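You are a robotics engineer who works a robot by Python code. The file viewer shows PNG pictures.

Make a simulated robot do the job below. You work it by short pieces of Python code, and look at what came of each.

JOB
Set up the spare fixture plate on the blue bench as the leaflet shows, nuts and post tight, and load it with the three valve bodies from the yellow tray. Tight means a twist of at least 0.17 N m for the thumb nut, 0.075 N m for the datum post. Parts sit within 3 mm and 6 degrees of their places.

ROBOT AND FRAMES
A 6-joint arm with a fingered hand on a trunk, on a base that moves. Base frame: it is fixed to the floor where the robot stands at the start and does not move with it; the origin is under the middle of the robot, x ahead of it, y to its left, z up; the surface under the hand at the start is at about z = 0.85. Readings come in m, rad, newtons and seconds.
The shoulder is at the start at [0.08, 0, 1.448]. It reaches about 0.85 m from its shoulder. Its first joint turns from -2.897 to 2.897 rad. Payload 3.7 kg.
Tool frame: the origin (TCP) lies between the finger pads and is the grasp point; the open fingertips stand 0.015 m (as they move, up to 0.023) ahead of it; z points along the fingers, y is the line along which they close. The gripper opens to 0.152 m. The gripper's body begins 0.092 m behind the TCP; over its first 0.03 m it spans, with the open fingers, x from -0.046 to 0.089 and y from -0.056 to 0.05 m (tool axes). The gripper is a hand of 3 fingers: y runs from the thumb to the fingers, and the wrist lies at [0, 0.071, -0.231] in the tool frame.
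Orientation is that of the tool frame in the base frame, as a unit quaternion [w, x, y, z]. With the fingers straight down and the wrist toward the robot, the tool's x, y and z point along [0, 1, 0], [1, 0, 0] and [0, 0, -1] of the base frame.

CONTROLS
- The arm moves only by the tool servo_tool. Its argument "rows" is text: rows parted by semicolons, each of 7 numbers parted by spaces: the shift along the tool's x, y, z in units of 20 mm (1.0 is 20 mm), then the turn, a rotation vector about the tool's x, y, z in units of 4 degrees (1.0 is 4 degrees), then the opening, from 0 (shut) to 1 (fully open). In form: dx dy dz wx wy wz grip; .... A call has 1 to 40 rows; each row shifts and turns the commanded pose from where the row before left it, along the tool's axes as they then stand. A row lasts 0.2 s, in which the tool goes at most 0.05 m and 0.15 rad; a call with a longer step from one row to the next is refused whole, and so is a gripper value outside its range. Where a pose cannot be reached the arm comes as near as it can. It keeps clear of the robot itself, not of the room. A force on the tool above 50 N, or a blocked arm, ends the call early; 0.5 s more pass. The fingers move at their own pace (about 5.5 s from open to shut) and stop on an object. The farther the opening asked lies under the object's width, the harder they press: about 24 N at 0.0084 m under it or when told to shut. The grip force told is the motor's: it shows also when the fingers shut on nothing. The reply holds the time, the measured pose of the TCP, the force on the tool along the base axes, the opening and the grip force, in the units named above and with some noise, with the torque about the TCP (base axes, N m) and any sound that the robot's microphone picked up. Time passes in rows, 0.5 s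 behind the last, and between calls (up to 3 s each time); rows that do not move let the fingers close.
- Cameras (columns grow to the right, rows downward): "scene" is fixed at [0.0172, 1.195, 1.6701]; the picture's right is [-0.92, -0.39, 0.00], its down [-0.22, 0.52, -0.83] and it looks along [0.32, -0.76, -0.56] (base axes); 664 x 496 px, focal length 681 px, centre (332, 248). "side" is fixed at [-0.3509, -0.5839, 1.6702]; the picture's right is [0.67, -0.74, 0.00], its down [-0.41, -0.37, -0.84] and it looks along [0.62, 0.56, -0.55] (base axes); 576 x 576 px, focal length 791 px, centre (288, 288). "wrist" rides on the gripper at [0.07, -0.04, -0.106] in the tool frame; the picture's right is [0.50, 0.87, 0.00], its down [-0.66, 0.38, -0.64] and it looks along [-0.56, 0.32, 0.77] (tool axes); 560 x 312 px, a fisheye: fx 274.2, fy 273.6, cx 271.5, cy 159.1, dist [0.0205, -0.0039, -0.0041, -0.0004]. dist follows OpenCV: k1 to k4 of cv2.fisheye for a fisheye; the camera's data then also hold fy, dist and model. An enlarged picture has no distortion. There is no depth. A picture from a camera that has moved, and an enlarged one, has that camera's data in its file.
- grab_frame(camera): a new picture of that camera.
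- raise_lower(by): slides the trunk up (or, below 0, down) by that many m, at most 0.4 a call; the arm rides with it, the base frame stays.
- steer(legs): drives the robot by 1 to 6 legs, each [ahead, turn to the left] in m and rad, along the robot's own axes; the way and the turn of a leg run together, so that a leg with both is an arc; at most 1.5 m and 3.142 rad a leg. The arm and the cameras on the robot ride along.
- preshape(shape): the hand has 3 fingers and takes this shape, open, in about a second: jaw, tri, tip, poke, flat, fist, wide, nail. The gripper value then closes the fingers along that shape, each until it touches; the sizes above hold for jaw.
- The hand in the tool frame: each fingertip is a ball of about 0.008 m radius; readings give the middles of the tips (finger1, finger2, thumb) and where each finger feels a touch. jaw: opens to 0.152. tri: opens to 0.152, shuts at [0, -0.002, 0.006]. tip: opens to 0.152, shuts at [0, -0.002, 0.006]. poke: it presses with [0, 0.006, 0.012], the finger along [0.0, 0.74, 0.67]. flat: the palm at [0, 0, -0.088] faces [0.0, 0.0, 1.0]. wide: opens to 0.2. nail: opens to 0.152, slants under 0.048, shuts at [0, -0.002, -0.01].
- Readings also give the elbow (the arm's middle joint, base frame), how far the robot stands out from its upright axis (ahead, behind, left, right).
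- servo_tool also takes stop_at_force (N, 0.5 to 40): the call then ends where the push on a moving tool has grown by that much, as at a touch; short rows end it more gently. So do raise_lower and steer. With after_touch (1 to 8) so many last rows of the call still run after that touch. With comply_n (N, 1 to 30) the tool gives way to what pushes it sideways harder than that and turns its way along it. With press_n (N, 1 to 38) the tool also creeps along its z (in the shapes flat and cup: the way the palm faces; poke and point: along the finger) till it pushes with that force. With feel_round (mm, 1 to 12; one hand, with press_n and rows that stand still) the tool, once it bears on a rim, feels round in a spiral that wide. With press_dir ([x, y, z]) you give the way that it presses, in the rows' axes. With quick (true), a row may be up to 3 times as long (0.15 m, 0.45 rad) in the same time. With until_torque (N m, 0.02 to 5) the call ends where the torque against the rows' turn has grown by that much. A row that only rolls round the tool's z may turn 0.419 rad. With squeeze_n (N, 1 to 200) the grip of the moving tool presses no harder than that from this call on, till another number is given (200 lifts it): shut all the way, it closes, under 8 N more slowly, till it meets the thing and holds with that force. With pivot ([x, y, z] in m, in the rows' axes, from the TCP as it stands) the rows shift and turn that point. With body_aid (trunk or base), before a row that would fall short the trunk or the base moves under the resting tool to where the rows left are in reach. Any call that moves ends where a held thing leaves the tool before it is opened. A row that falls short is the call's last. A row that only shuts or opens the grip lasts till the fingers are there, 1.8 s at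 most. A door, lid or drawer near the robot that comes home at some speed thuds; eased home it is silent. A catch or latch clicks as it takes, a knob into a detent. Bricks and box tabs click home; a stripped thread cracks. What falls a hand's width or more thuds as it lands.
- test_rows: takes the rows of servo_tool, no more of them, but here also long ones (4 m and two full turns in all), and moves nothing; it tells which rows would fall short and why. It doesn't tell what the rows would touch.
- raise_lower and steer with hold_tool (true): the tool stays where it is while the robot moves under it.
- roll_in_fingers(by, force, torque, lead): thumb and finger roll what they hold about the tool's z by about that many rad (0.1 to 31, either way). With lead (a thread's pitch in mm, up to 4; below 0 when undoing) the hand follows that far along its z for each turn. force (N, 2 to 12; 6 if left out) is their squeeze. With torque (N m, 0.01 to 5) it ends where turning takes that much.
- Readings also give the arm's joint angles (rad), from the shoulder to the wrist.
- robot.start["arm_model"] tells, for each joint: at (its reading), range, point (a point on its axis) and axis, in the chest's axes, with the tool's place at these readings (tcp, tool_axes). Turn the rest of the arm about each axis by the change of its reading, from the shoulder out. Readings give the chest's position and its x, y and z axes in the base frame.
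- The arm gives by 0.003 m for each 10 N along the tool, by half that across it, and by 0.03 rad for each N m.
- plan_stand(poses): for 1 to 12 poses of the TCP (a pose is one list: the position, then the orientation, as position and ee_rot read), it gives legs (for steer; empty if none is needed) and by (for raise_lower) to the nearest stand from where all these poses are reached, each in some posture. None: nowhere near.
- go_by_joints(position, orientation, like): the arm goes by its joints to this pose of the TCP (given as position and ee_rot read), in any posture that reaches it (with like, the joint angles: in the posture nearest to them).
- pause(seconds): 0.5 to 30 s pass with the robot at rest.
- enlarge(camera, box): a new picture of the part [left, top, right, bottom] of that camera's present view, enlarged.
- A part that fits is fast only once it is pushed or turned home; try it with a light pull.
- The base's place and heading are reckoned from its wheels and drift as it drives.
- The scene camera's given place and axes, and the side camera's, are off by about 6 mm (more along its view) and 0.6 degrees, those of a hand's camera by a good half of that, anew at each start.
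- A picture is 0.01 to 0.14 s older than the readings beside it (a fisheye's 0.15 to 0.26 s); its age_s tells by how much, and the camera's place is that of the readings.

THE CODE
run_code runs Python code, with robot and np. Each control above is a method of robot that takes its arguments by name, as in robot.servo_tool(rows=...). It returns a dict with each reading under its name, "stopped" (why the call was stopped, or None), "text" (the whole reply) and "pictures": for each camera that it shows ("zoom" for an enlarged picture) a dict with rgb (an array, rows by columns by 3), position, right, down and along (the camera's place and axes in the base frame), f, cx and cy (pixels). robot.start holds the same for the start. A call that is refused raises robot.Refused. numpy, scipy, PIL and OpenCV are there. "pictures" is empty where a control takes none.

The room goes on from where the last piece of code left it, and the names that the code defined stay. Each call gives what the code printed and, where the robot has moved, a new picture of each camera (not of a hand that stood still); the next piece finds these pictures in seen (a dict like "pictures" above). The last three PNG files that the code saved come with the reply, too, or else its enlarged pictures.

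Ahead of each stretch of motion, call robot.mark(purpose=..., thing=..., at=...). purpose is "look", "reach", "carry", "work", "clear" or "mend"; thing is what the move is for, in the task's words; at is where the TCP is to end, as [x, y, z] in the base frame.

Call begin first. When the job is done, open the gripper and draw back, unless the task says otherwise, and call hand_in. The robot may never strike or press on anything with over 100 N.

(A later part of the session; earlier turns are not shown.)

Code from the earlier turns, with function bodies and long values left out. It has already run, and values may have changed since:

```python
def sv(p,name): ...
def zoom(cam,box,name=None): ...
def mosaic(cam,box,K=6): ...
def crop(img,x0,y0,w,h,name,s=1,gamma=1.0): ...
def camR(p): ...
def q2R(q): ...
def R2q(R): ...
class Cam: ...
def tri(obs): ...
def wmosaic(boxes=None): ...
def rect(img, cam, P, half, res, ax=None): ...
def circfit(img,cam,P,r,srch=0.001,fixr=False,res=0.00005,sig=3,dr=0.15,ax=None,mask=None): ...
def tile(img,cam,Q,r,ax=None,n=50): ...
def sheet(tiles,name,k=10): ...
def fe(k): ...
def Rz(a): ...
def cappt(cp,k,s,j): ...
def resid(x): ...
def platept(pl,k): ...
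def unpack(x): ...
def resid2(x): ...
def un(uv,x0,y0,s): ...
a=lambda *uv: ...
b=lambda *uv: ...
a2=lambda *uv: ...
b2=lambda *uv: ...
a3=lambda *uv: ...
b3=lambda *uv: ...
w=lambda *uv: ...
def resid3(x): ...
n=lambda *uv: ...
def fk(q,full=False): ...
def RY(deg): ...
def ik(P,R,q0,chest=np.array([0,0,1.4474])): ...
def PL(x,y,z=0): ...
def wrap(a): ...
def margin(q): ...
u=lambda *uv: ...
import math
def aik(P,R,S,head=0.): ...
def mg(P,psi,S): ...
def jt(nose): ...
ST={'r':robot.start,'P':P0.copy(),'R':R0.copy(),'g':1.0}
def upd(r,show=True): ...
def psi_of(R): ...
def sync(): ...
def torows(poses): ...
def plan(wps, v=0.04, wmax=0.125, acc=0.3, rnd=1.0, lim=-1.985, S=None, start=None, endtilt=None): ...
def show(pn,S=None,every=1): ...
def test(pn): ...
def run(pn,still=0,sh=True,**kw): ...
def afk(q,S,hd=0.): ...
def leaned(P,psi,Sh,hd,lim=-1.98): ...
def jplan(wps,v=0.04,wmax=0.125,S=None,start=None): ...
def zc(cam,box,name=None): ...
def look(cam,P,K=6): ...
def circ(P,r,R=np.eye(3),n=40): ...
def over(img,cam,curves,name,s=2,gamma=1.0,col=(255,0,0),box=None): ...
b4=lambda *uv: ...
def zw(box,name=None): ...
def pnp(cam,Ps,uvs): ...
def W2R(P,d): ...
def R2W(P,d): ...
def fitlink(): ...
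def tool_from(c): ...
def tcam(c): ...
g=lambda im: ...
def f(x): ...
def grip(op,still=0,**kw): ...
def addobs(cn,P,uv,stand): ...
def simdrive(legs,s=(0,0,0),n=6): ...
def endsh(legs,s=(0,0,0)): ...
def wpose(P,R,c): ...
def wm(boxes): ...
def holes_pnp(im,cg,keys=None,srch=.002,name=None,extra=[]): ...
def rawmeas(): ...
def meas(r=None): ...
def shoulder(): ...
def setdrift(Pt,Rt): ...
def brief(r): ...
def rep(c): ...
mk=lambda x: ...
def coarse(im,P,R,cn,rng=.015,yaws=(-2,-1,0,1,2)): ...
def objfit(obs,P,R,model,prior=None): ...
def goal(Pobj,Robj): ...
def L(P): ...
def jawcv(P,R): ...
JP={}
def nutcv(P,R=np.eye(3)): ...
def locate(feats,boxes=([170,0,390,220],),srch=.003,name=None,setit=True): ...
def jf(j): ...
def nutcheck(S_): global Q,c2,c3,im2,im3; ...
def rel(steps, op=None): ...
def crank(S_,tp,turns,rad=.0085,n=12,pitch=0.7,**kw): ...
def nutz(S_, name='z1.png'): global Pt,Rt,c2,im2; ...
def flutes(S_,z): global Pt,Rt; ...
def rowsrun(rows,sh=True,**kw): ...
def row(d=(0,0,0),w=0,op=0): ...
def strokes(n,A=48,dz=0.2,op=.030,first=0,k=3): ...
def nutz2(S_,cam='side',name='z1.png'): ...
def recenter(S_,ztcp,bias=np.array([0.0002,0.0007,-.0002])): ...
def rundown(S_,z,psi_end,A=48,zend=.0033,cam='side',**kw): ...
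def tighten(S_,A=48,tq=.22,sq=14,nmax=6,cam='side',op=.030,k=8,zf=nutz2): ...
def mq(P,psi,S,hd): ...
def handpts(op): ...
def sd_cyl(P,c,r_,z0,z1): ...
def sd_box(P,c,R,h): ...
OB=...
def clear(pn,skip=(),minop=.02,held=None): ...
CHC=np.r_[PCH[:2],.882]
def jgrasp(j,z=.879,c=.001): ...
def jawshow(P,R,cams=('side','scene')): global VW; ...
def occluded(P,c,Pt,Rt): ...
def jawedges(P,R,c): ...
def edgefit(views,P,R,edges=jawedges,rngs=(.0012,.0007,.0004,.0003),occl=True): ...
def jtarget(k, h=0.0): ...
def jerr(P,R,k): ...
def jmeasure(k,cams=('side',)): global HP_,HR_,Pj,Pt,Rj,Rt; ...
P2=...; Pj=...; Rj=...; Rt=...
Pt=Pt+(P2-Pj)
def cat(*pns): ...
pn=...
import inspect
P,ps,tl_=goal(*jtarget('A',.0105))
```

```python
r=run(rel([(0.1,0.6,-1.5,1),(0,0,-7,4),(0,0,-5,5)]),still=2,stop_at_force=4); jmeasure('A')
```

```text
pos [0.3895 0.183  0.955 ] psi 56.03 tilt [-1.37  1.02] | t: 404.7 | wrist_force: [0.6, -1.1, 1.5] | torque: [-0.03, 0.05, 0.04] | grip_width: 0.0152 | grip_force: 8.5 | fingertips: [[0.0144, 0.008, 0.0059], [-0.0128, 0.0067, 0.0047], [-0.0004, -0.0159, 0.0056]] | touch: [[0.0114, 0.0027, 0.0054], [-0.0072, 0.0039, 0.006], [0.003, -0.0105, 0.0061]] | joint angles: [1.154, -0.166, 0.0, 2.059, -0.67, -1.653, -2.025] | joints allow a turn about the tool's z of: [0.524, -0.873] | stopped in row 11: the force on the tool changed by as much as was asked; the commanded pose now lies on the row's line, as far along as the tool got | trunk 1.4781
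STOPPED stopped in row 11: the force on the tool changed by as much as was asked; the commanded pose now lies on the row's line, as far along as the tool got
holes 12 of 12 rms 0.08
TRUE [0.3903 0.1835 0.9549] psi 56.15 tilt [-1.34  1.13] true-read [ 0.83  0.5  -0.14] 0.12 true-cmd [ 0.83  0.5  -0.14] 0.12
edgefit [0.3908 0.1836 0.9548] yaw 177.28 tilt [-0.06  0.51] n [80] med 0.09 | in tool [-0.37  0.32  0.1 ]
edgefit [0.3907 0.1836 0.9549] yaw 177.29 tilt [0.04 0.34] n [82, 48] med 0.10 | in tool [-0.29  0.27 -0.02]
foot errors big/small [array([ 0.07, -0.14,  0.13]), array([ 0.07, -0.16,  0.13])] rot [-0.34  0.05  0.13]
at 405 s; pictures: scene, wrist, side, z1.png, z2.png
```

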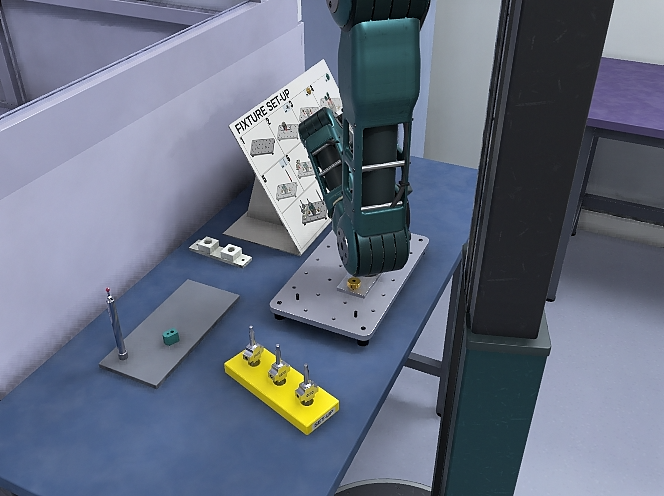

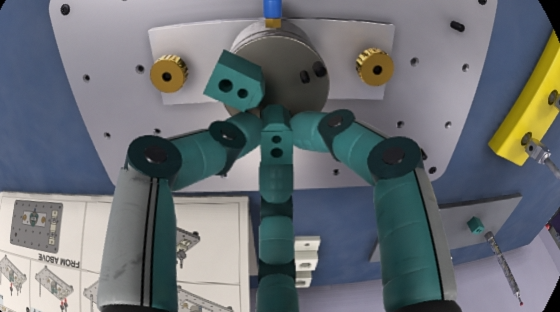

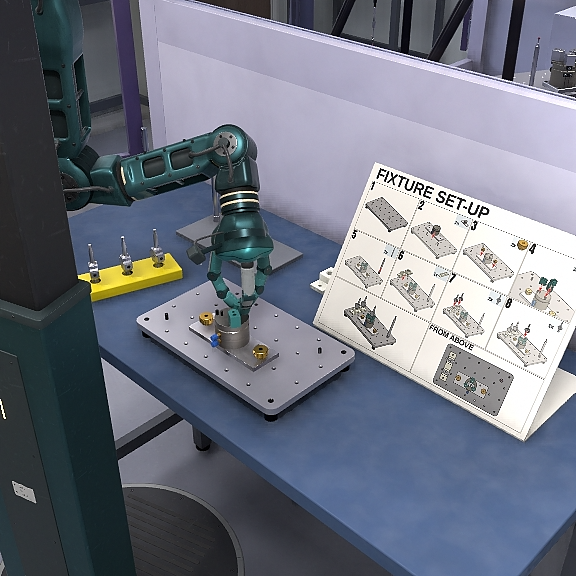

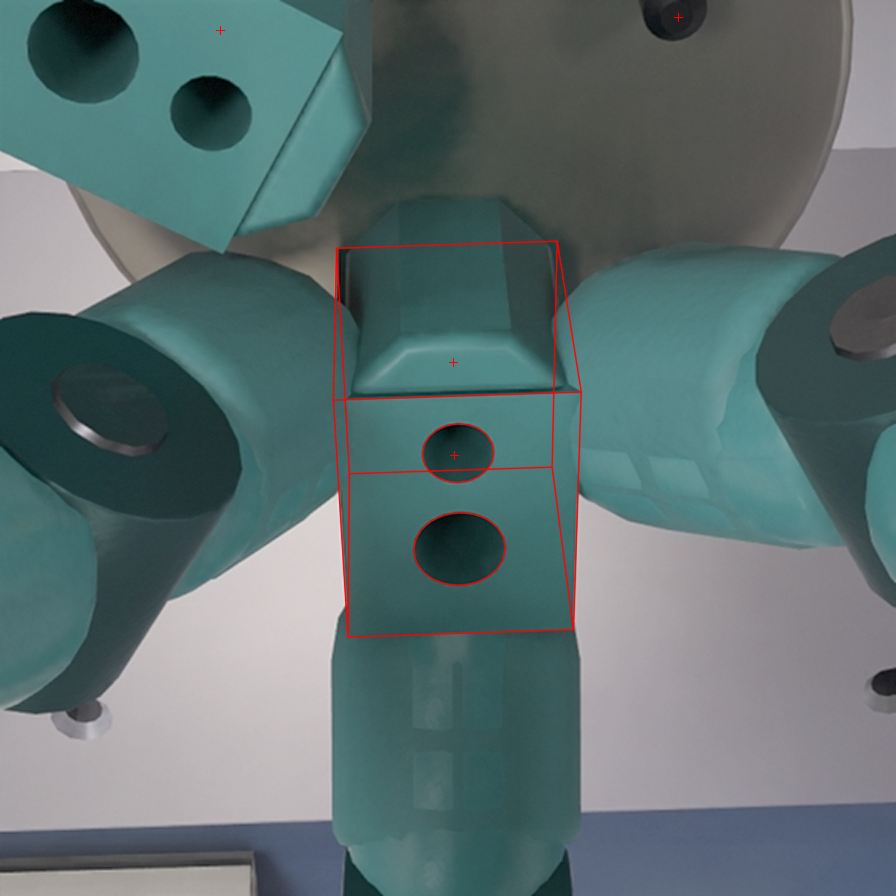

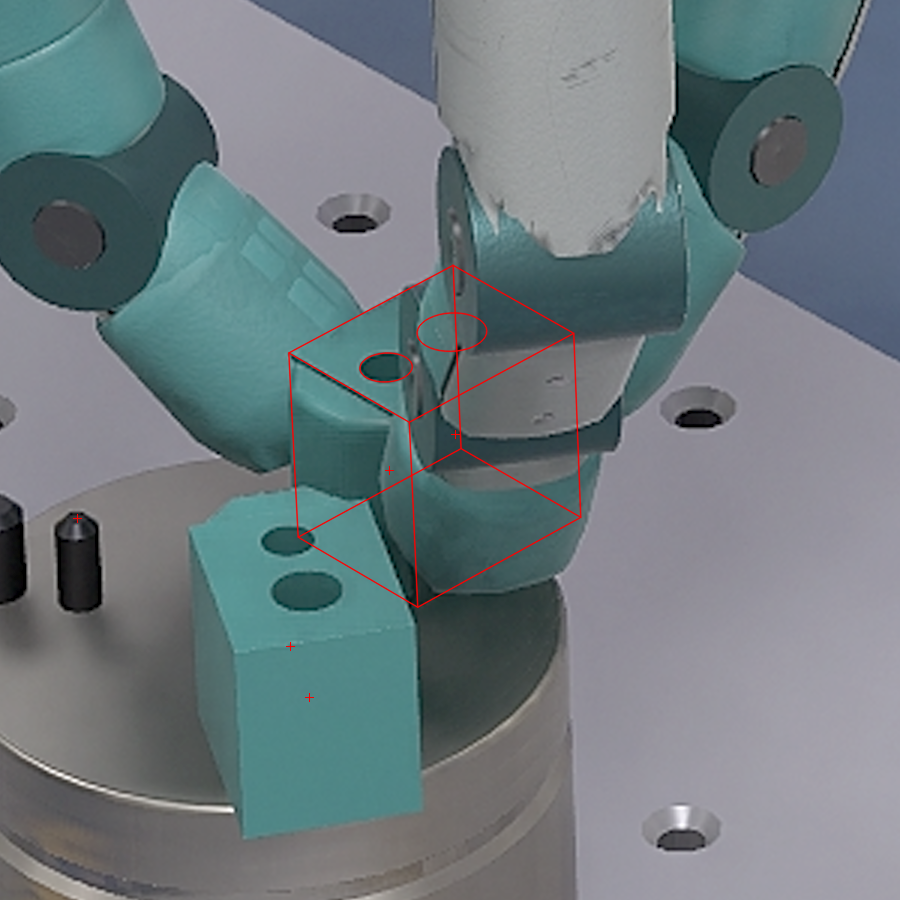

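```python
JP['3']=(Pj,Rj)
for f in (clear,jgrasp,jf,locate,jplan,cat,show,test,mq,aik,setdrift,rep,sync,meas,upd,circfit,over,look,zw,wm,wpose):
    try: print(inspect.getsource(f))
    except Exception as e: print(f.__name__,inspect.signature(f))
print(OB)
```

```text
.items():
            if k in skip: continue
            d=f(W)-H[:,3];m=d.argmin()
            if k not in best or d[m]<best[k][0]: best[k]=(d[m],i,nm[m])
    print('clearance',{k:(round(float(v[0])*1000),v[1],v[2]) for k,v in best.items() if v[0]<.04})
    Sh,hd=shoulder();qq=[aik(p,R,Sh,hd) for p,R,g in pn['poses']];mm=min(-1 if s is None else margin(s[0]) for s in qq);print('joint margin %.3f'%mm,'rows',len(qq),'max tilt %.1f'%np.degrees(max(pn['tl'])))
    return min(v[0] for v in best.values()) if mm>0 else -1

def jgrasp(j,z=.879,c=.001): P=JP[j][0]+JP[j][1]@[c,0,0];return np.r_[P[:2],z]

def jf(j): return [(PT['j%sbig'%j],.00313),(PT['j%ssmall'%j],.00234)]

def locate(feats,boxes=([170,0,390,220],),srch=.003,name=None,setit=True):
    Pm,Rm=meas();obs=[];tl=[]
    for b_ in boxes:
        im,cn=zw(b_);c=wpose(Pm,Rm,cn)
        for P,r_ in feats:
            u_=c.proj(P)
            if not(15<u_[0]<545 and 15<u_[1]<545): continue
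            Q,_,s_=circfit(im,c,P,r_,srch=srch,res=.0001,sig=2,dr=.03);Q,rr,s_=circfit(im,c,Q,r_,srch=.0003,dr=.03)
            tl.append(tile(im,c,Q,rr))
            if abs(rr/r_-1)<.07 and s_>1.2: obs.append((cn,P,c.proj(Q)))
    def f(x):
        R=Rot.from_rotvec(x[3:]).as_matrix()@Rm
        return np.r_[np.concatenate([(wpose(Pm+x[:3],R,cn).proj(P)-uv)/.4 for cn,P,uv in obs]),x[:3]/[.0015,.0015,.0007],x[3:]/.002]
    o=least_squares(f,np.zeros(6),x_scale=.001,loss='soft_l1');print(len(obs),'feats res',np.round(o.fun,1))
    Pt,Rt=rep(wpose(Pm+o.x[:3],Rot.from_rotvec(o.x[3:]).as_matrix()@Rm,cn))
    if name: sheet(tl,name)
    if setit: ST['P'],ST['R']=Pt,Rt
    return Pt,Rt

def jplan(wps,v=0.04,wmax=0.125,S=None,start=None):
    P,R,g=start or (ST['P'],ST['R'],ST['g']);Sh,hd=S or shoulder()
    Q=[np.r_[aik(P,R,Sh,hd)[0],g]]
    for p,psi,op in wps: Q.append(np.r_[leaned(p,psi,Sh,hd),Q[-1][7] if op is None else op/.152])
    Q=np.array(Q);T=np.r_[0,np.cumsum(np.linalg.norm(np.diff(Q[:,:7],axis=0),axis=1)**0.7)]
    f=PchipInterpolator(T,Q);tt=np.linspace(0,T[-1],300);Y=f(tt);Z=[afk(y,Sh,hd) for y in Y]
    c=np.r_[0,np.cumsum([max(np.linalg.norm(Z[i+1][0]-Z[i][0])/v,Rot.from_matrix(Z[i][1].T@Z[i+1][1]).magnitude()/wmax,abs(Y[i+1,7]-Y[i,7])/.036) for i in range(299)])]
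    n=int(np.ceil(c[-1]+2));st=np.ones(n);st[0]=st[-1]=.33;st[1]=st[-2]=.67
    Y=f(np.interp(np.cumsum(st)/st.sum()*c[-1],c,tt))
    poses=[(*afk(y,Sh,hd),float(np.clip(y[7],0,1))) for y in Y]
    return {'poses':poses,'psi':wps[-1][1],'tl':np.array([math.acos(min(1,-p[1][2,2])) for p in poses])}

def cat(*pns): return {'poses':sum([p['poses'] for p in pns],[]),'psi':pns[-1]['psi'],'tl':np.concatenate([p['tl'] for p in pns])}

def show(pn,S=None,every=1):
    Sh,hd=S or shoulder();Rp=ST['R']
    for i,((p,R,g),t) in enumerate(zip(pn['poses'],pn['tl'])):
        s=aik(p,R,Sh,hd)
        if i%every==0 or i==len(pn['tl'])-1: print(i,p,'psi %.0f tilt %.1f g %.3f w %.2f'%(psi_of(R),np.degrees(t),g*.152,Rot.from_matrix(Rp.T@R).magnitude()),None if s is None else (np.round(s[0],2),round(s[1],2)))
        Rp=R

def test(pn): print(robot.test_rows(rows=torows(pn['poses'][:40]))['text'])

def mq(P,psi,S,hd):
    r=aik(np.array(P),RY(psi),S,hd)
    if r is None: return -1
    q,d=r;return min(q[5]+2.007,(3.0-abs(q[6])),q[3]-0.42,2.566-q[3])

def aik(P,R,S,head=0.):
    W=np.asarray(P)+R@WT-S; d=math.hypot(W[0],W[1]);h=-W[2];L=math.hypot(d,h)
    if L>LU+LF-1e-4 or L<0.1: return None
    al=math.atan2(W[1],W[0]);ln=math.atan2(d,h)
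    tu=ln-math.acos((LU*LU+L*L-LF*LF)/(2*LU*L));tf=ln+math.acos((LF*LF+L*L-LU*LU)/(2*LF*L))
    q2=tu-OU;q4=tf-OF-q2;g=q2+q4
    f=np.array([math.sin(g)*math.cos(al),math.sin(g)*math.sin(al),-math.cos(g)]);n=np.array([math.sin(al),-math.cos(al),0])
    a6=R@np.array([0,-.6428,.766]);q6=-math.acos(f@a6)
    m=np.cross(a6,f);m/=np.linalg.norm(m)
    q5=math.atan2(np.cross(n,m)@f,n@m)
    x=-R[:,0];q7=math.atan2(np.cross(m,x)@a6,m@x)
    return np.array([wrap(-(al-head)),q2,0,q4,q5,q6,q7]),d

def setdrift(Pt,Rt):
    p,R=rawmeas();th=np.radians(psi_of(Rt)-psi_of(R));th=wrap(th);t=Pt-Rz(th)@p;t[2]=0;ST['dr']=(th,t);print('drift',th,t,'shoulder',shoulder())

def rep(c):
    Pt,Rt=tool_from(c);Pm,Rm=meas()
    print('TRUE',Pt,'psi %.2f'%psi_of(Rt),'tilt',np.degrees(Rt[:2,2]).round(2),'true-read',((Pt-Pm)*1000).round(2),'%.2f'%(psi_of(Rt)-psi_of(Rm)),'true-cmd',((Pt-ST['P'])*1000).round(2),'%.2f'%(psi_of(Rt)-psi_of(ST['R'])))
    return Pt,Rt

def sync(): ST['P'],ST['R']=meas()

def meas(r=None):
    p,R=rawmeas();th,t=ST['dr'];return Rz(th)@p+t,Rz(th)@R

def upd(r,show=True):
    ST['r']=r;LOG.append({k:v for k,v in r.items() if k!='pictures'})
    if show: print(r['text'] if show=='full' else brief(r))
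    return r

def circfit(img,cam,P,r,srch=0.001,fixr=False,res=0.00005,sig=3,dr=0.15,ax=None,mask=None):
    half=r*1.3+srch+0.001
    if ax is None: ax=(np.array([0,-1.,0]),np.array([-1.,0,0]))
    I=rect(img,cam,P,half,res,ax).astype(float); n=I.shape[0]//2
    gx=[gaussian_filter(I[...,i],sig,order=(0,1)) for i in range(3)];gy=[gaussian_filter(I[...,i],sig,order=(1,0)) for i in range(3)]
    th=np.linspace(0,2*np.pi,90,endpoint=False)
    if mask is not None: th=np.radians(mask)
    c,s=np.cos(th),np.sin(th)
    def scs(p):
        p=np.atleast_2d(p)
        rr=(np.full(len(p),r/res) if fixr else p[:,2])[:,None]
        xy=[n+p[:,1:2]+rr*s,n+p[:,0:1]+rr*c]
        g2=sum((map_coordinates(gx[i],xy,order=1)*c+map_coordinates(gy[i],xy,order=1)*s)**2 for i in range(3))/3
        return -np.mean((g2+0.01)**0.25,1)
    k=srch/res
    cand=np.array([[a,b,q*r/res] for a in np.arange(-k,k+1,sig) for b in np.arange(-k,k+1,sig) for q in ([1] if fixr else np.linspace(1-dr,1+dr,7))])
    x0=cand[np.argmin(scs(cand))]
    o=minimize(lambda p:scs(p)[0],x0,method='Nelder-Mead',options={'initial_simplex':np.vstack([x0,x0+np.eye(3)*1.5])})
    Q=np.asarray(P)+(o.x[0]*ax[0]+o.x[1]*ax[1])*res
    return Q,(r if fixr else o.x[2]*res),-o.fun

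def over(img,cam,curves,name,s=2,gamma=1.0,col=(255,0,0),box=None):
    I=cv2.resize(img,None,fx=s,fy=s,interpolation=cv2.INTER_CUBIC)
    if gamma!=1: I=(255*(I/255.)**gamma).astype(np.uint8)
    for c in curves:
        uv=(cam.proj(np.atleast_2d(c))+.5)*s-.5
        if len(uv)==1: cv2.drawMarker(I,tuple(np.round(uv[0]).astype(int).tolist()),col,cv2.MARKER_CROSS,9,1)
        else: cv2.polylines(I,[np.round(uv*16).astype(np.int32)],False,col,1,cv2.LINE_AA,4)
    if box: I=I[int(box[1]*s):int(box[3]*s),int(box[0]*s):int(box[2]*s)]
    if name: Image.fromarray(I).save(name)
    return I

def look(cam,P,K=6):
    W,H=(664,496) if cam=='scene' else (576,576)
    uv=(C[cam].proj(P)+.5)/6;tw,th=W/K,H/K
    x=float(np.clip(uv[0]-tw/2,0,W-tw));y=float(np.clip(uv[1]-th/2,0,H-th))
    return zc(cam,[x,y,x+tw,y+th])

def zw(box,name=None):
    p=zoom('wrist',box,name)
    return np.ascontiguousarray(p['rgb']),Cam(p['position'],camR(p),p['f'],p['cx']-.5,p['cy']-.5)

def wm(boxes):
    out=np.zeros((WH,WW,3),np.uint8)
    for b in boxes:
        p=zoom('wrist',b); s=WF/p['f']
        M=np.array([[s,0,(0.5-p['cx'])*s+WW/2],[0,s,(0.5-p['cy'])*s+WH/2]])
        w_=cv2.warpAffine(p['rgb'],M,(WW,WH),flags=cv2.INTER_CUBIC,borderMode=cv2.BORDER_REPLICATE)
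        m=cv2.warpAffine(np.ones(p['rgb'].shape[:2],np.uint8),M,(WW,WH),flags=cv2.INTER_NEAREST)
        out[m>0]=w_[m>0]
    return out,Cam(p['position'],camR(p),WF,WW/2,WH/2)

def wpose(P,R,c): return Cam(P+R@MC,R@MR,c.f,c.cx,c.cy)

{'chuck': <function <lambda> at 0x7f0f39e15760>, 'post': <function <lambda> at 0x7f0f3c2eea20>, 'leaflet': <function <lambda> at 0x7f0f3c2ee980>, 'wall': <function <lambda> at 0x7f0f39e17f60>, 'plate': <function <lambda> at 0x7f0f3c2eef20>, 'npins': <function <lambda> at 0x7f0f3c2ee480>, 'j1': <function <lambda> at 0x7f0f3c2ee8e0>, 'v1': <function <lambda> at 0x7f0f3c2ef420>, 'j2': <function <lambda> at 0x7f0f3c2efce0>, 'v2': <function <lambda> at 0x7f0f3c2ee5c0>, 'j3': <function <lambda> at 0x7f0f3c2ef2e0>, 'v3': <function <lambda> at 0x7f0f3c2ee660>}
at 405 s; pictures: none, as the robot has not moved
```

```python
Sh,hd=shoulder();print(Sh,hd)
G=jgrasp('2',z=.8805,c=.0012);print(G,np.degrees(math.atan2(G[1]-Sh[1],G[0]-Sh[0])))
for ps in (60,62,65,179,180,182,-58): print(ps,mq(G,ps,Sh,hd),mq(G+[0,0,.022],ps,Sh,hd),mq(G+[0,0,.1],ps,Sh,hd))
P0=ST['P'].copy()
clear({'poses':[(ST['P'],ST['R'],.028/.152)],'psi':0,'tl':[0]},skip=('j3',))
pn=plan([(P0+[0,0,.030],None,None,.015),(P0+[.05,.05,.05],75,.031),(G+[-.02,-.03,.10],172,None),(G+[0,0,.055],181,None,.025),(G+[0,0,.022],181,None,.02)],start=(ST['P'],ST['R'],.028/.152))
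clear(pn);show(pn,every=2);test(pn)
```

```text
[0.2853 0.4222 1.4781] 0.26010758179313354
[0.6187 0.4777 0.8805] 9.45592205449186
60 -0.01332810904227033 -0.0909284373150272 -0.3341650238821452
62 -0.0010153657758569246 -0.07777992242561149 -0.3186289233126982
65 0.01826043125126553 -0.05727796693396492 -0.29471491372712677
179 0.14539662818625265 0.12754910750493842 0.0751715916186173
180 0.11855034863438574 0.102297463285141 0.05469356542877746
182 0.06433727495248931 0.05136859046634745 0.013513317662309454
-58 0.10404174349804052 0.03289633848602258 -0.19337632458829068
clearance {'chuck': (5, 0, 'th'), 'j1': (3, 0, 'th')}
joint margin 0.351 rows 1 max tilt 0.0
clearance {'chuck': (7, 0, 'th'), 'post': (31, 24, 'body'), 'j1': (3, 0, 'th'), 'j2': (12, 24, 'f2'), 'j3': (2, 0, 'f1')}
joint margin 0.067 rows 25 max tilt 0.0
0 [0.3895 0.183  0.9571] psi 56 tilt 0.0 g 0.028 w 0.00 (array([ 1.15, -0.17,  0.  ,  2.07, -0.67, -1.66, -2.03]), 0.24)
2 [0.3915 0.1851 0.9831] psi 57 tilt 0.0 g 0.028 w 0.02 (array([ 1.15, -0.17,  0.  ,  2.17, -0.67, -1.72, -2.08]), 0.23)
4 [0.4244 0.218  0.999 ] psi 69 tilt 0.0 g 0.030 w 0.12 (array([ 0.96, -0.2 ,  0.  ,  2.26, -0.66, -1.75, -2.14]), 0.21)
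6 [0.4527 0.2509 1.003 ] psi 83 tilt 0.0 g 0.031 w 0.12 (array([ 0.78, -0.23,  0.  ,  2.3 , -0.64, -1.72, -2.19]), 0.2)
8 [0.4754 0.2814 0.9995] psi 97 tilt 0.0 g 0.031 w 0.12 (array([ 0.63, -0.26,  0.  ,  2.31, -0.61, -1.66, -2.24]), 0.19)
10 [0.498 0.312 0.996] psi 111 tilt 0.0 g 0.031 w 0.12 (array([ 0.49, -0.27,  0.  ,  2.31, -0.56, -1.6 , -2.31]), 0.19)
12 [0.5207 0.3425 0.9925] psi 124 tilt 0.0 g 0.031 w 0.12 (array([ 0.37, -0.26,  0.  ,  2.29, -0.51, -1.53, -2.39]), 0.2)
14 [0.5433 0.373  0.989 ] psi 138 tilt 0.0 g 0.031 w 0.12 (array([ 0.27, -0.24,  0.  ,  2.25, -0.44, -1.47, -2.5 ]), 0.21)
16 [0.566  0.4036 0.9855] psi 152 tilt 0.0 g 0.031 w 0.12 (array([ 0.19, -0.2 ,  0.  ,  2.21, -0.35, -1.4 , -2.64]), 0.22)
18 [0.5886 0.4341 0.9821] psi 166 tilt 0.0 g 0.031 w 0.12 (array([ 0.14, -0.15,  0.  ,  2.15, -0.24, -1.34, -2.8 ]), 0.24)
20 [0.608  0.4616 0.9597] psi 176 tilt 0.0 g 0.031 w 0.07 (array([ 0.09, -0.11,  0.  ,  2.02, -0.16, -1.23, -2.9 ]), 0.26)
22 [0.6187 0.4777 0.9218] psi -179 tilt 0.0 g 0.031 w 0.02 (array([ 0.06, -0.09,  0.  ,  1.86, -0.14, -1.08, -2.93]), 0.27)
24 [0.6187 0.4777 0.9025] psi -179 tilt 0.0 g 0.031 w 0.00 (array([ 0.06, -0.09,  0.  ,  1.79, -0.14, -1.01, -2.92]), 0.27)
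every row is in reach
fingertips at the last pose, as now bent (base frame): [[0.619, 0.454, 0.897], [0.619, 0.481, 0.898], [0.642, 0.468, 0.897]]
at 405 s; pictures: scene, wrist, side
```

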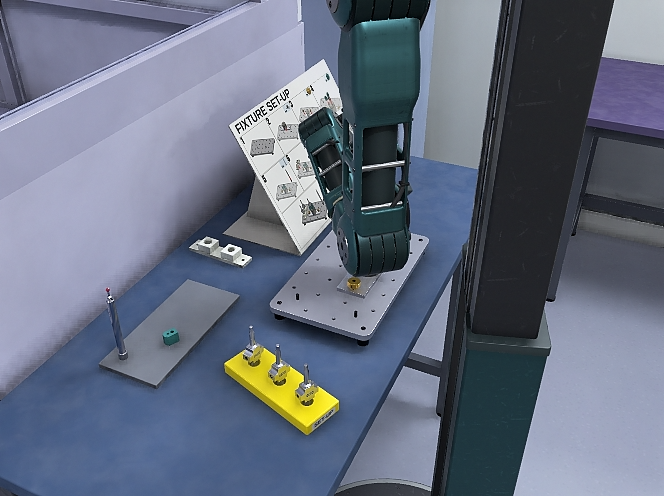

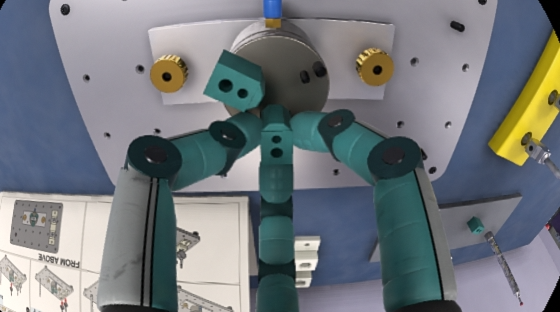

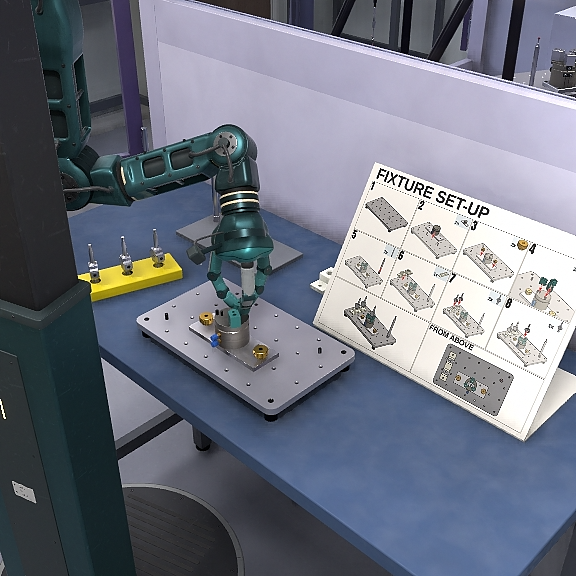

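```python
clear({'poses':[(G,RY(181),.031/.152)],'psi':0,'tl':[0]})
robot.mark(purpose='clear',thing='jaw',at=L(P0+[0,0,.03]))
r=grip(.028,still=1)
robot.mark(purpose='reach',thing='jaw',at=L(G))
r=run(pn,still=2)
Pt,Rt=locate(jf('2'),boxes=([200,50,350,200],),setit=False,name='z1.png')
```

```text
clearance {'post': (28, 0, 'body'), 'j2': (3, 0, 'f2')}
joint margin 0.093 rows 1 max tilt 0.0
pos [0.3894 0.183  0.9545] psi 56.03 tilt [-1.37  1.02] | t: 406.1 | wrist_force: [-0.1, -0.5, -0.4] | mean force: [0.06, -0.11, 0.64] | torque: [-0.03, 0.03, 0.01] | grip_width: 0.029 | grip_force: 0.1 | fingertips: [[0.019, 0.0112, 0.006], [-0.0186, 0.0109, 0.0069], [0.0001, -0.0222, 0.0064]] | joint angles: [1.155, -0.166, 0.0, 2.058, -0.668, -1.651, -2.025] | joints allow a turn about the tool's z of: [0.524, -0.873] | trunk 1.4782
pos [0.618  0.4789 0.9034] psi -179.25 tilt [ 0.   -0.32] | t: 411.5 | wrist_force: [0.1, 0.5, -0.1] | mean force: [0.11, -0.14, -0.56] | torque: [0.01, -0.01, -0.01] | grip_width: 0.0318 | grip_force: 0.0 | fingertips: [[0.0204, 0.0124, 0.0064], [-0.02, 0.0118, 0.0059], [0.0002, -0.0238, 0.0063]] | joint angles: [0.051, -0.091, 0.0, 1.789, -0.152, -1.012, -2.913] | joints allow a turn about the tool's z of: [1.745, 0.0] | trunk 1.4782
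2 feats res [-0.1  0.2  0.1 -0.2  0.4  0.2 -0.1 -0.   0.  -0. ]
TRUE [0.6185 0.4792 0.9033] psi -179.25 tilt [ 0.   -0.33] true-read [ 0.53  0.25 -0.08] -0.00 true-cmd [-0.19  1.49  0.82] -0.25
at 412 s; pictures: scene, wrist, side, z1.png
```

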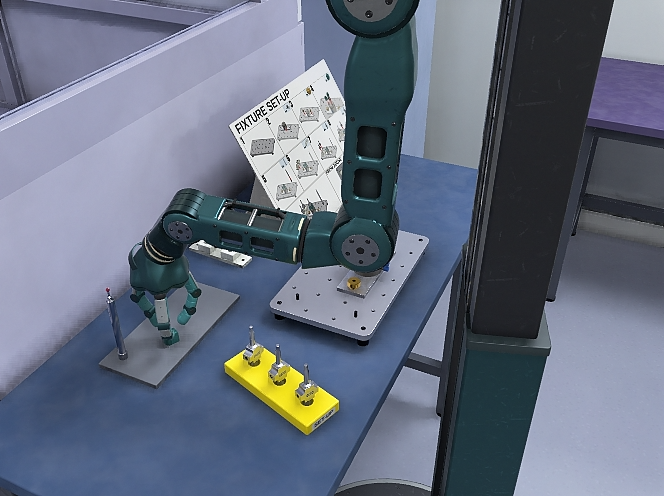

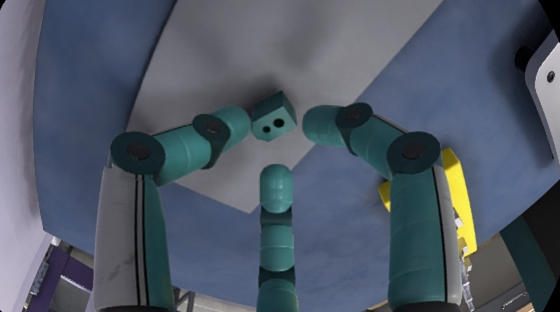

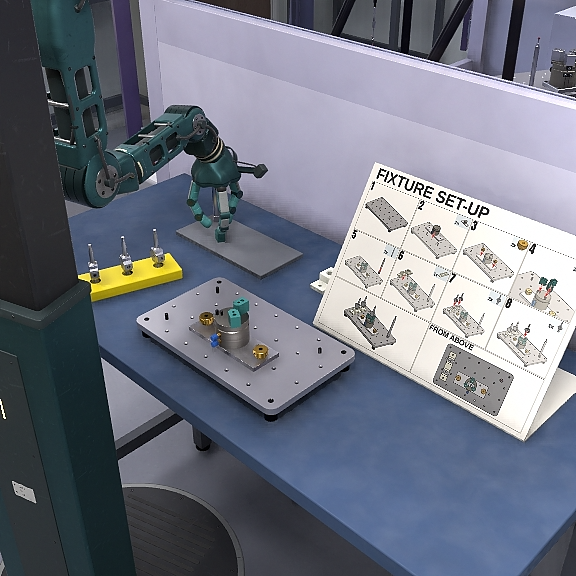

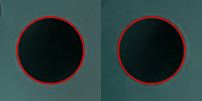

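```python
d=(G-Pt)*1000;print(d)
r=run(rel([(d[0],d[1],-8,1),(0,0,d[2]+8+3,1),(0,0,-3,1)],op=.028))
r=grip(0,still=2,squeeze_n=8)
Pm,Rm=meas();Pt=Pm+[.0005,.0003,0];Rt=Rm
HP_,HR_=Rt.T@(JP['2'][0]-Pt),Rt.T@JP['2'][1];print(HP_*1000)
ST['psi']=181
P,ps,tl_=goal(*jtarget('B',.013));print(P,ps,tl_)
P0=ST['P'].copy()
pn=plan([(P0+[0,0,.04],None,None,.02),(P0+[-.02,-.03,.10],172,None),(P+[.035,.035,.035],ps+14,None),(P+[0,0,.018],ps,None,.02),(P,ps,None,.012)])
clear(pn,skip=('j2',),minop=.016,held=np.array([[0,0,.012,.016]]));test(pn)
```

```text
[  0.1925  -1.4921 -22.8221]
pos [0.6187 0.4769 0.8816] psi -178.60 tilt [ 0.   -0.16] | t: 412.6 | wrist_force: [-0.2, -0.3, 0.2] | torque: [-0.01, 0.01, 0.01] | grip_width: 0.0274 | grip_force: 0.1 | fingertips: [[0.0148, 0.0086, 0.0043], [-0.0167, 0.0083, 0.0051], [0.0005, -0.0205, 0.0057]] | joint angles: [0.061, -0.089, 0.0, 1.7, -0.147, -0.927, -2.92] | joints allow a turn about the tool's z of: [2.094, 0.0] | trunk 1.4782
pos [0.6184 0.4768 0.8815] psi -178.60 tilt [ 0.   -0.16] | t: 414.5 | wrist_force: [0.0, 1.0, 0.6] | mean force: [-0.07, 0.0, 0.39] | torque: [0.01, -0.04, 0.01] | grip_width: 0.0138 | grip_force: 5.8 | fingertips: [[0.0107, 0.0074, 0.0064], [-0.0149, 0.0077, 0.0073], [0.0003, -0.016, 0.0065]] | touch: [[0.0067, 0.0037, 0.0062], [-0.0113, 0.0033, 0.0075], [-0.0023, -0.0115, 0.0056]] | joint angles: [0.061, -0.089, 0.0, 1.7, -0.147, -0.927, -2.92] | joints allow a turn about the tool's z of: [2.094, 0.0] | trunk 1.4782
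[0.4768 0.7541 1.5014]
[0.3549 0.2057 0.9692] 56.48240007678693 [ 0.0016  0.0023 -0.    ]
clearance {'chuck': (6, 24, 'held'), 'post': (29, 0, 'body'), 'j1': (7, 24, 'th'), 'j3': (7, 24, 'f2')}
joint margin 0.070 rows 25 max tilt 0.0
every row is in reach
fingertips at the last pose, as now bent (base frame): [[0.357, 0.208, 0.964], [0.379, 0.195, 0.964], [0.354, 0.183, 0.964]]
at 414 s; pictures: scene, wrist, side
```

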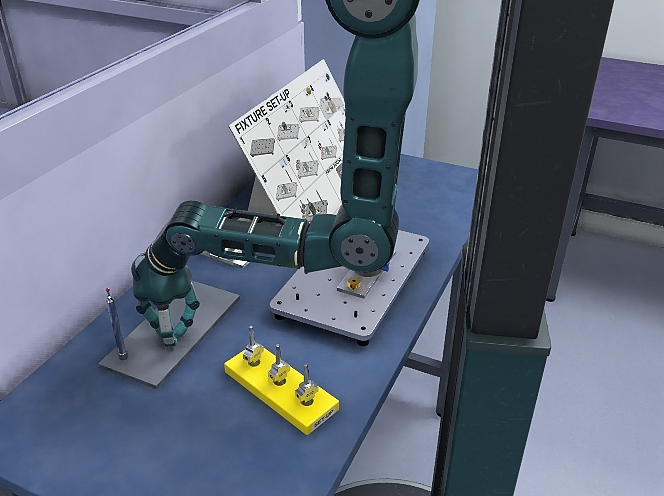

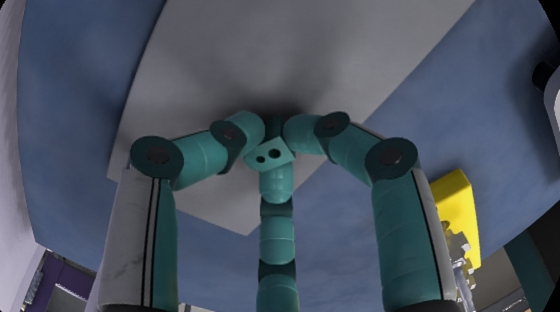

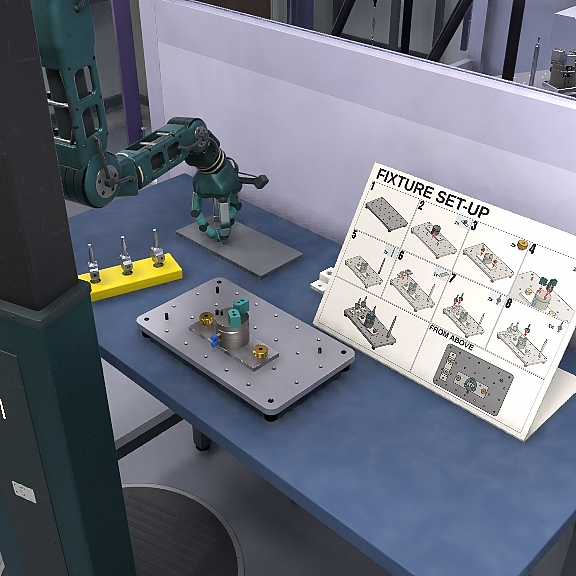

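```python
robot.mark(purpose='carry',thing='jaw',at=L(P-[0,0,.013])); r=run(pn,still=2); jmeasure('B',cams=('side',))
```

```text
pos [0.3558 0.2057 0.9712] psi 56.86 tilt [0.14 0.08] | t: 420.4 | wrist_force: [-0.7, -0.7, -0.6] | mean force: [-0.23, -0.16, -0.36] | torque: [-0.03, -0.01, -0.04] | grip_width: 0.0133 | grip_force: 7.9 | fingertips: [[0.0126, 0.0068, 0.0062], [-0.0133, 0.0081, 0.0065], [0.0003, -0.016, 0.0065]] | touch: [[0.0057, 0.0029, 0.0061], [-0.0102, 0.0026, 0.007], [-0.0031, -0.0106, 0.006]] | joint angles: [1.237, -0.295, 0.0, 2.225, -0.632, -1.609, -2.1] | joints allow a turn about the tool's z of: [0.524, -0.698] | trunk 1.4782
holes 11 of 11 rms 0.12
TRUE [0.3552 0.2057 0.9699] psi 56.83 tilt [0.09 0.22] true-read [-0.62  0.   -1.25] -0.03 true-cmd [ 0.28 -0.06  0.71] 0.35
edgefit [0.3545 0.2068 0.9706] yaw -60.56 tilt [ 1.4  -4.92] n [86] med 0.55 | in tool [ 1.17  0.55 -0.6 ]
edgefit [0.3545 0.2068 0.9706] yaw -60.52 tilt [ 1.32 -4.79] n [87, 38] med 0.41 | in tool [ 1.19  0.55 -0.64]
foot errors big/small [array([-0.9 ,  1.82, 15.93]), array([-0.63,  2.  , 15.25])] rot [4.82 1.23 2.28]
at 420 s; pictures: scene, wrist, side, z1.png, z2.png
```

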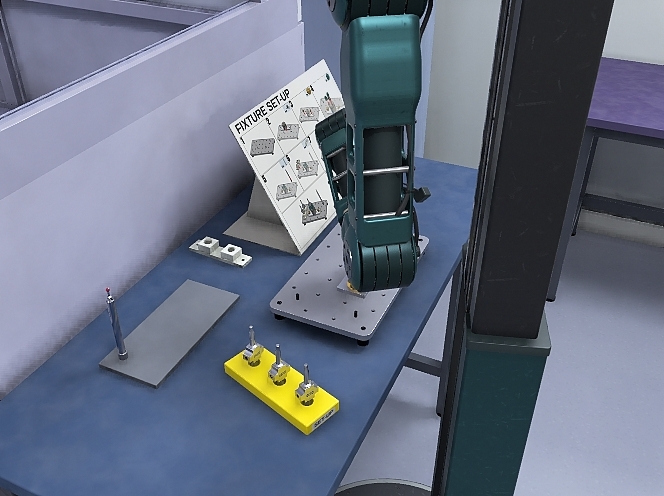

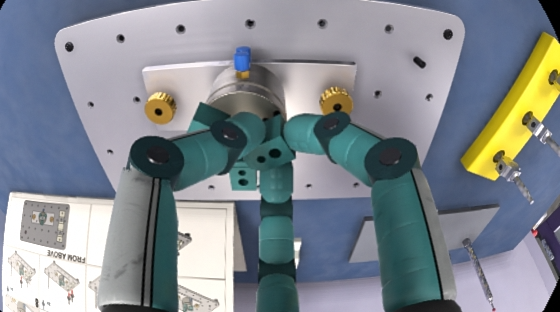

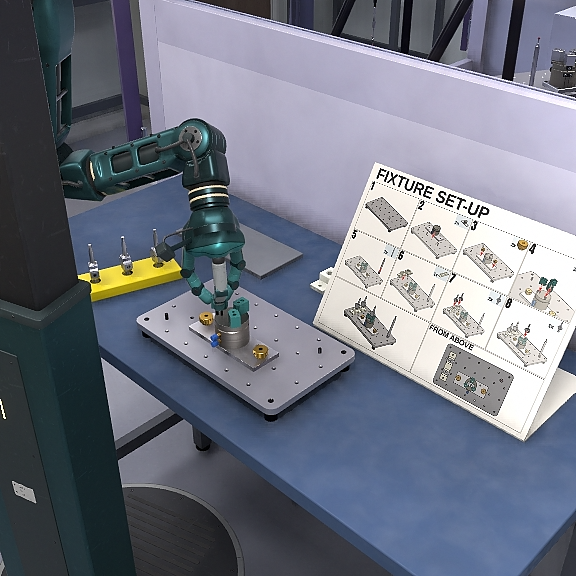

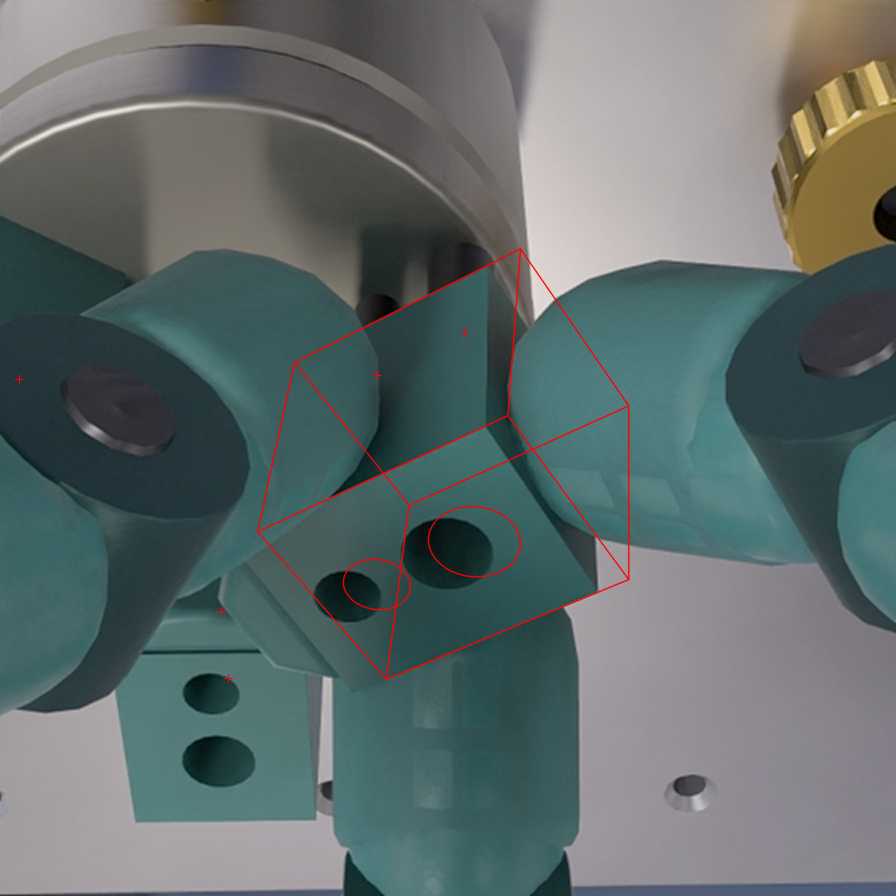

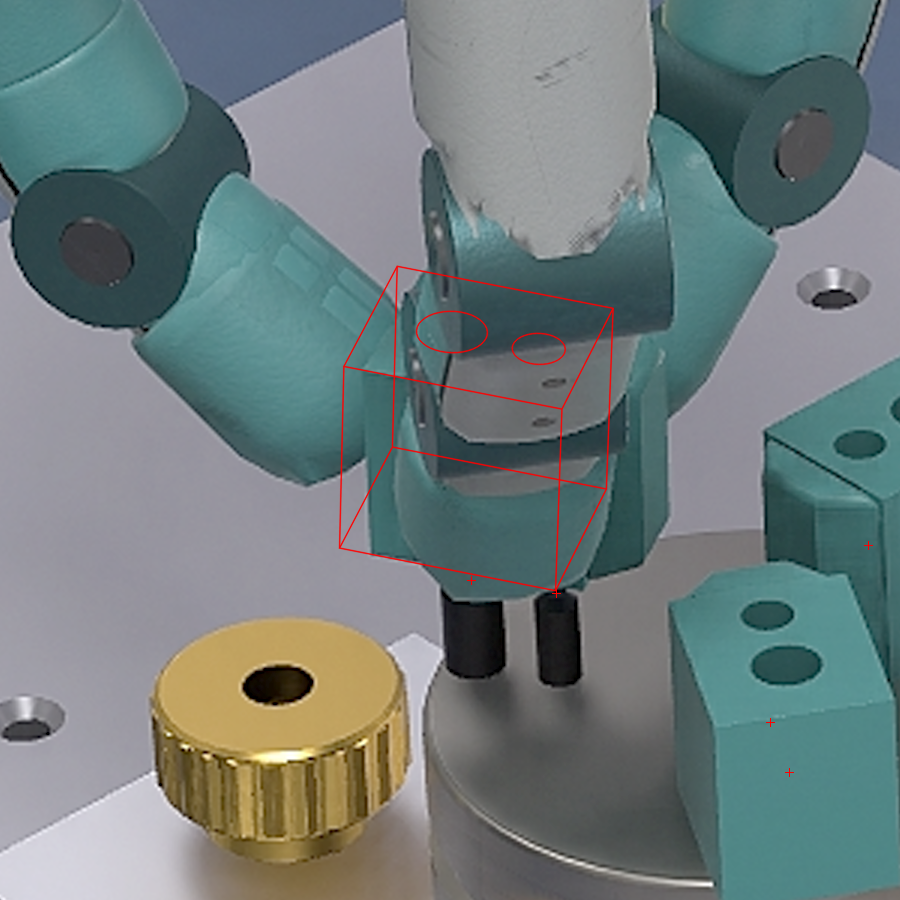

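```python
im,c=VW['wrist']
Pb=c.onz(np.array([448,553])/1.6,Pt[2]-.0012);Ps=c.onz(np.array([348,597])/1.6,Pt[2]-.0012);print(Pb,Ps)
HP_=Rt.T@(Pb-Pt);HR_=Rt.T@Rz(math.atan2(*(Ps-Pb)[[1,0]]))
jmeasure('B')
```

```text
[0.3569 0.2049 0.9687] [0.3605 0.1977 0.9687]
holes 11 of 11 rms 0.12
TRUE [0.3552 0.2057 0.9699] psi 56.83 tilt [0.09 0.22] true-read [-0.62  0.   -1.25] -0.03 true-cmd [ 0.28 -0.06  0.71] 0.34
edgefit [0.3555 0.2049 0.9705] yaw -63.02 tilt [-0.04 -2.07] n [120] med 0.13 | in tool [-0.68 -0.51 -0.57]
edgefit [0.3553 0.2049 0.9707] yaw -63.01 tilt [-0.1  -2.08] n [122, 39] med 0.15 | in tool [-0.54 -0.59 -0.78]
foot errors big/small [array([ 0.43, -1.03, 16.  ]), array([ 0.4 , -1.03, 15.75])] rot [ 2.08 -0.1  -0.18]
at 420 s; pictures: z1.png, z2.png
```

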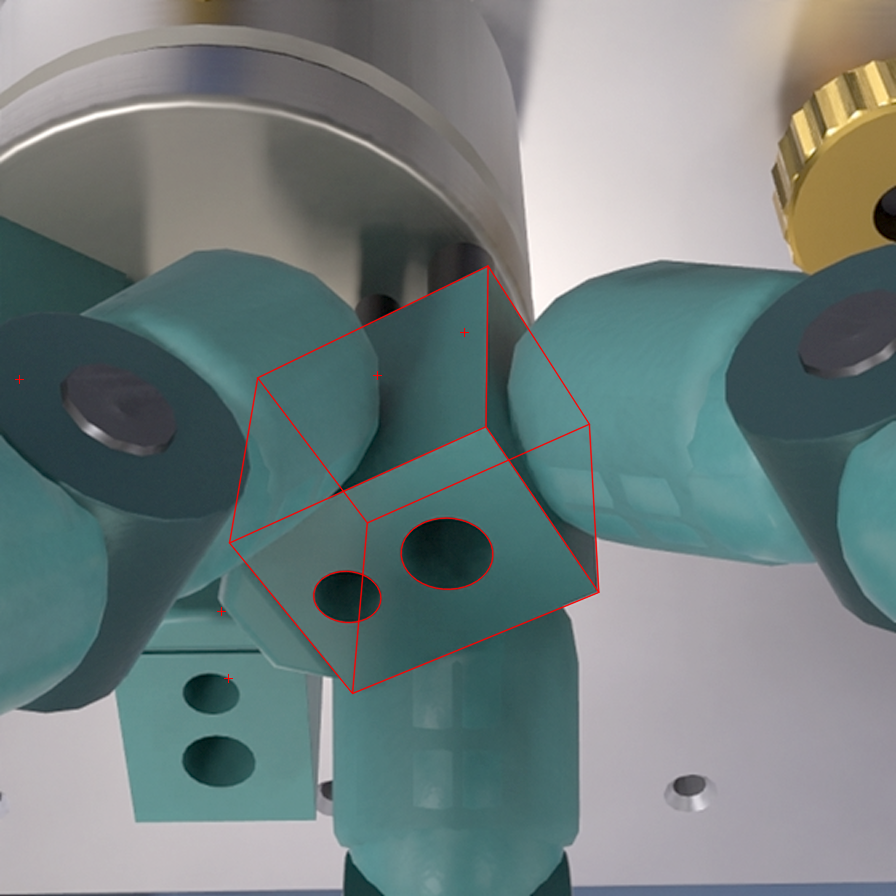

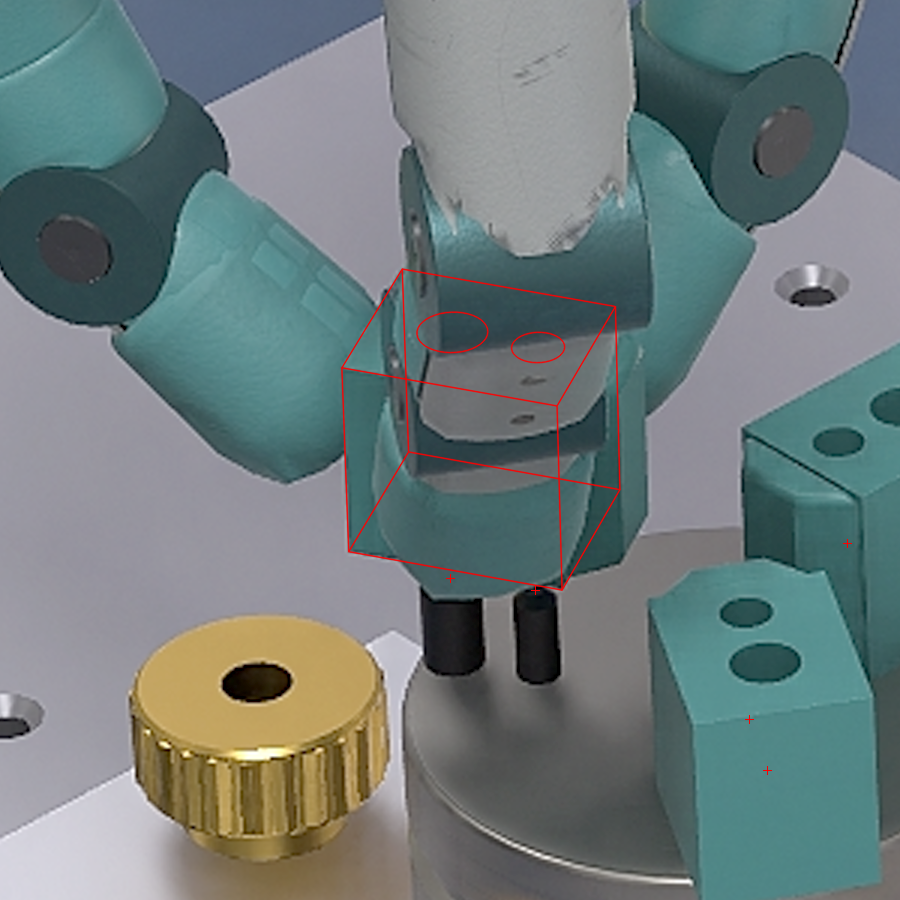

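```python
ST['P'],ST['R']=Pt,Rt; P,ps,tl_=goal(*jtarget('B',.0105)); print(P,ps,np.degrees(tl_))
r=run(plan([(P,ps,None,.003)],endtilt=tl_*0.8,rnd=.5),still=2); jmeasure('B')
```

```text
[0.3548 0.2074 0.9644] 57.00873918852271 [-1.8604  0.0121 -0.    ]
pos [0.3538 0.2063 0.9649] psi 56.86 tilt [-0.13 -1.64] | t: 421.9 | wrist_force: [0.4, 0.3, -0.2] | mean force: [-0.11, -0.52, -0.26] | torque: [-0.01, -0.03, -0.03] | grip_width: 0.0147 | grip_force: 8.1 | fingertips: [[0.0126, 0.0068, 0.0062], [-0.0133, 0.0081, 0.0065], [0.0003, -0.016, 0.0065]] | touch: [[0.0061, 0.0029, 0.0053], [-0.0114, 0.0031, 0.0053], [-0.0022, -0.0115, 0.0065]] | joint angles: [1.204, -0.321, 0.0, 2.213, -0.663, -1.573, -2.044] | joints allow a turn about the tool's z of: [0.524, -0.698] | trunk 1.4782
holes 12 of 12 rms 0.14
TRUE [0.3552 0.2074 0.9638] psi 56.88 tilt [-0.24 -1.61] true-read [ 1.41  1.1  -1.13] 0.02 true-cmd [ 0.42 -0.03 -0.67] -0.13
edgefit [0.3556 0.2066 0.9647] yaw -63.04 tilt [ 0.74 -0.3 ] n [122] med 0.06 | in tool [-0.78 -0.46 -0.91]
edgefit [0.3555 0.2066 0.9648] yaw -63.04 tilt [ 0.74 -0.31] n [122, 37] med 0.15 | in tool [-0.72 -0.5  -1.01]
foot errors big/small [array([ 0.36,  0.06, 10.06]), array([0.34, 0.05, 9.97])] rot [ 0.31  0.74 -0.19]
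at 422 s; pictures: scene, wrist, side, z1.png, z2.png
```

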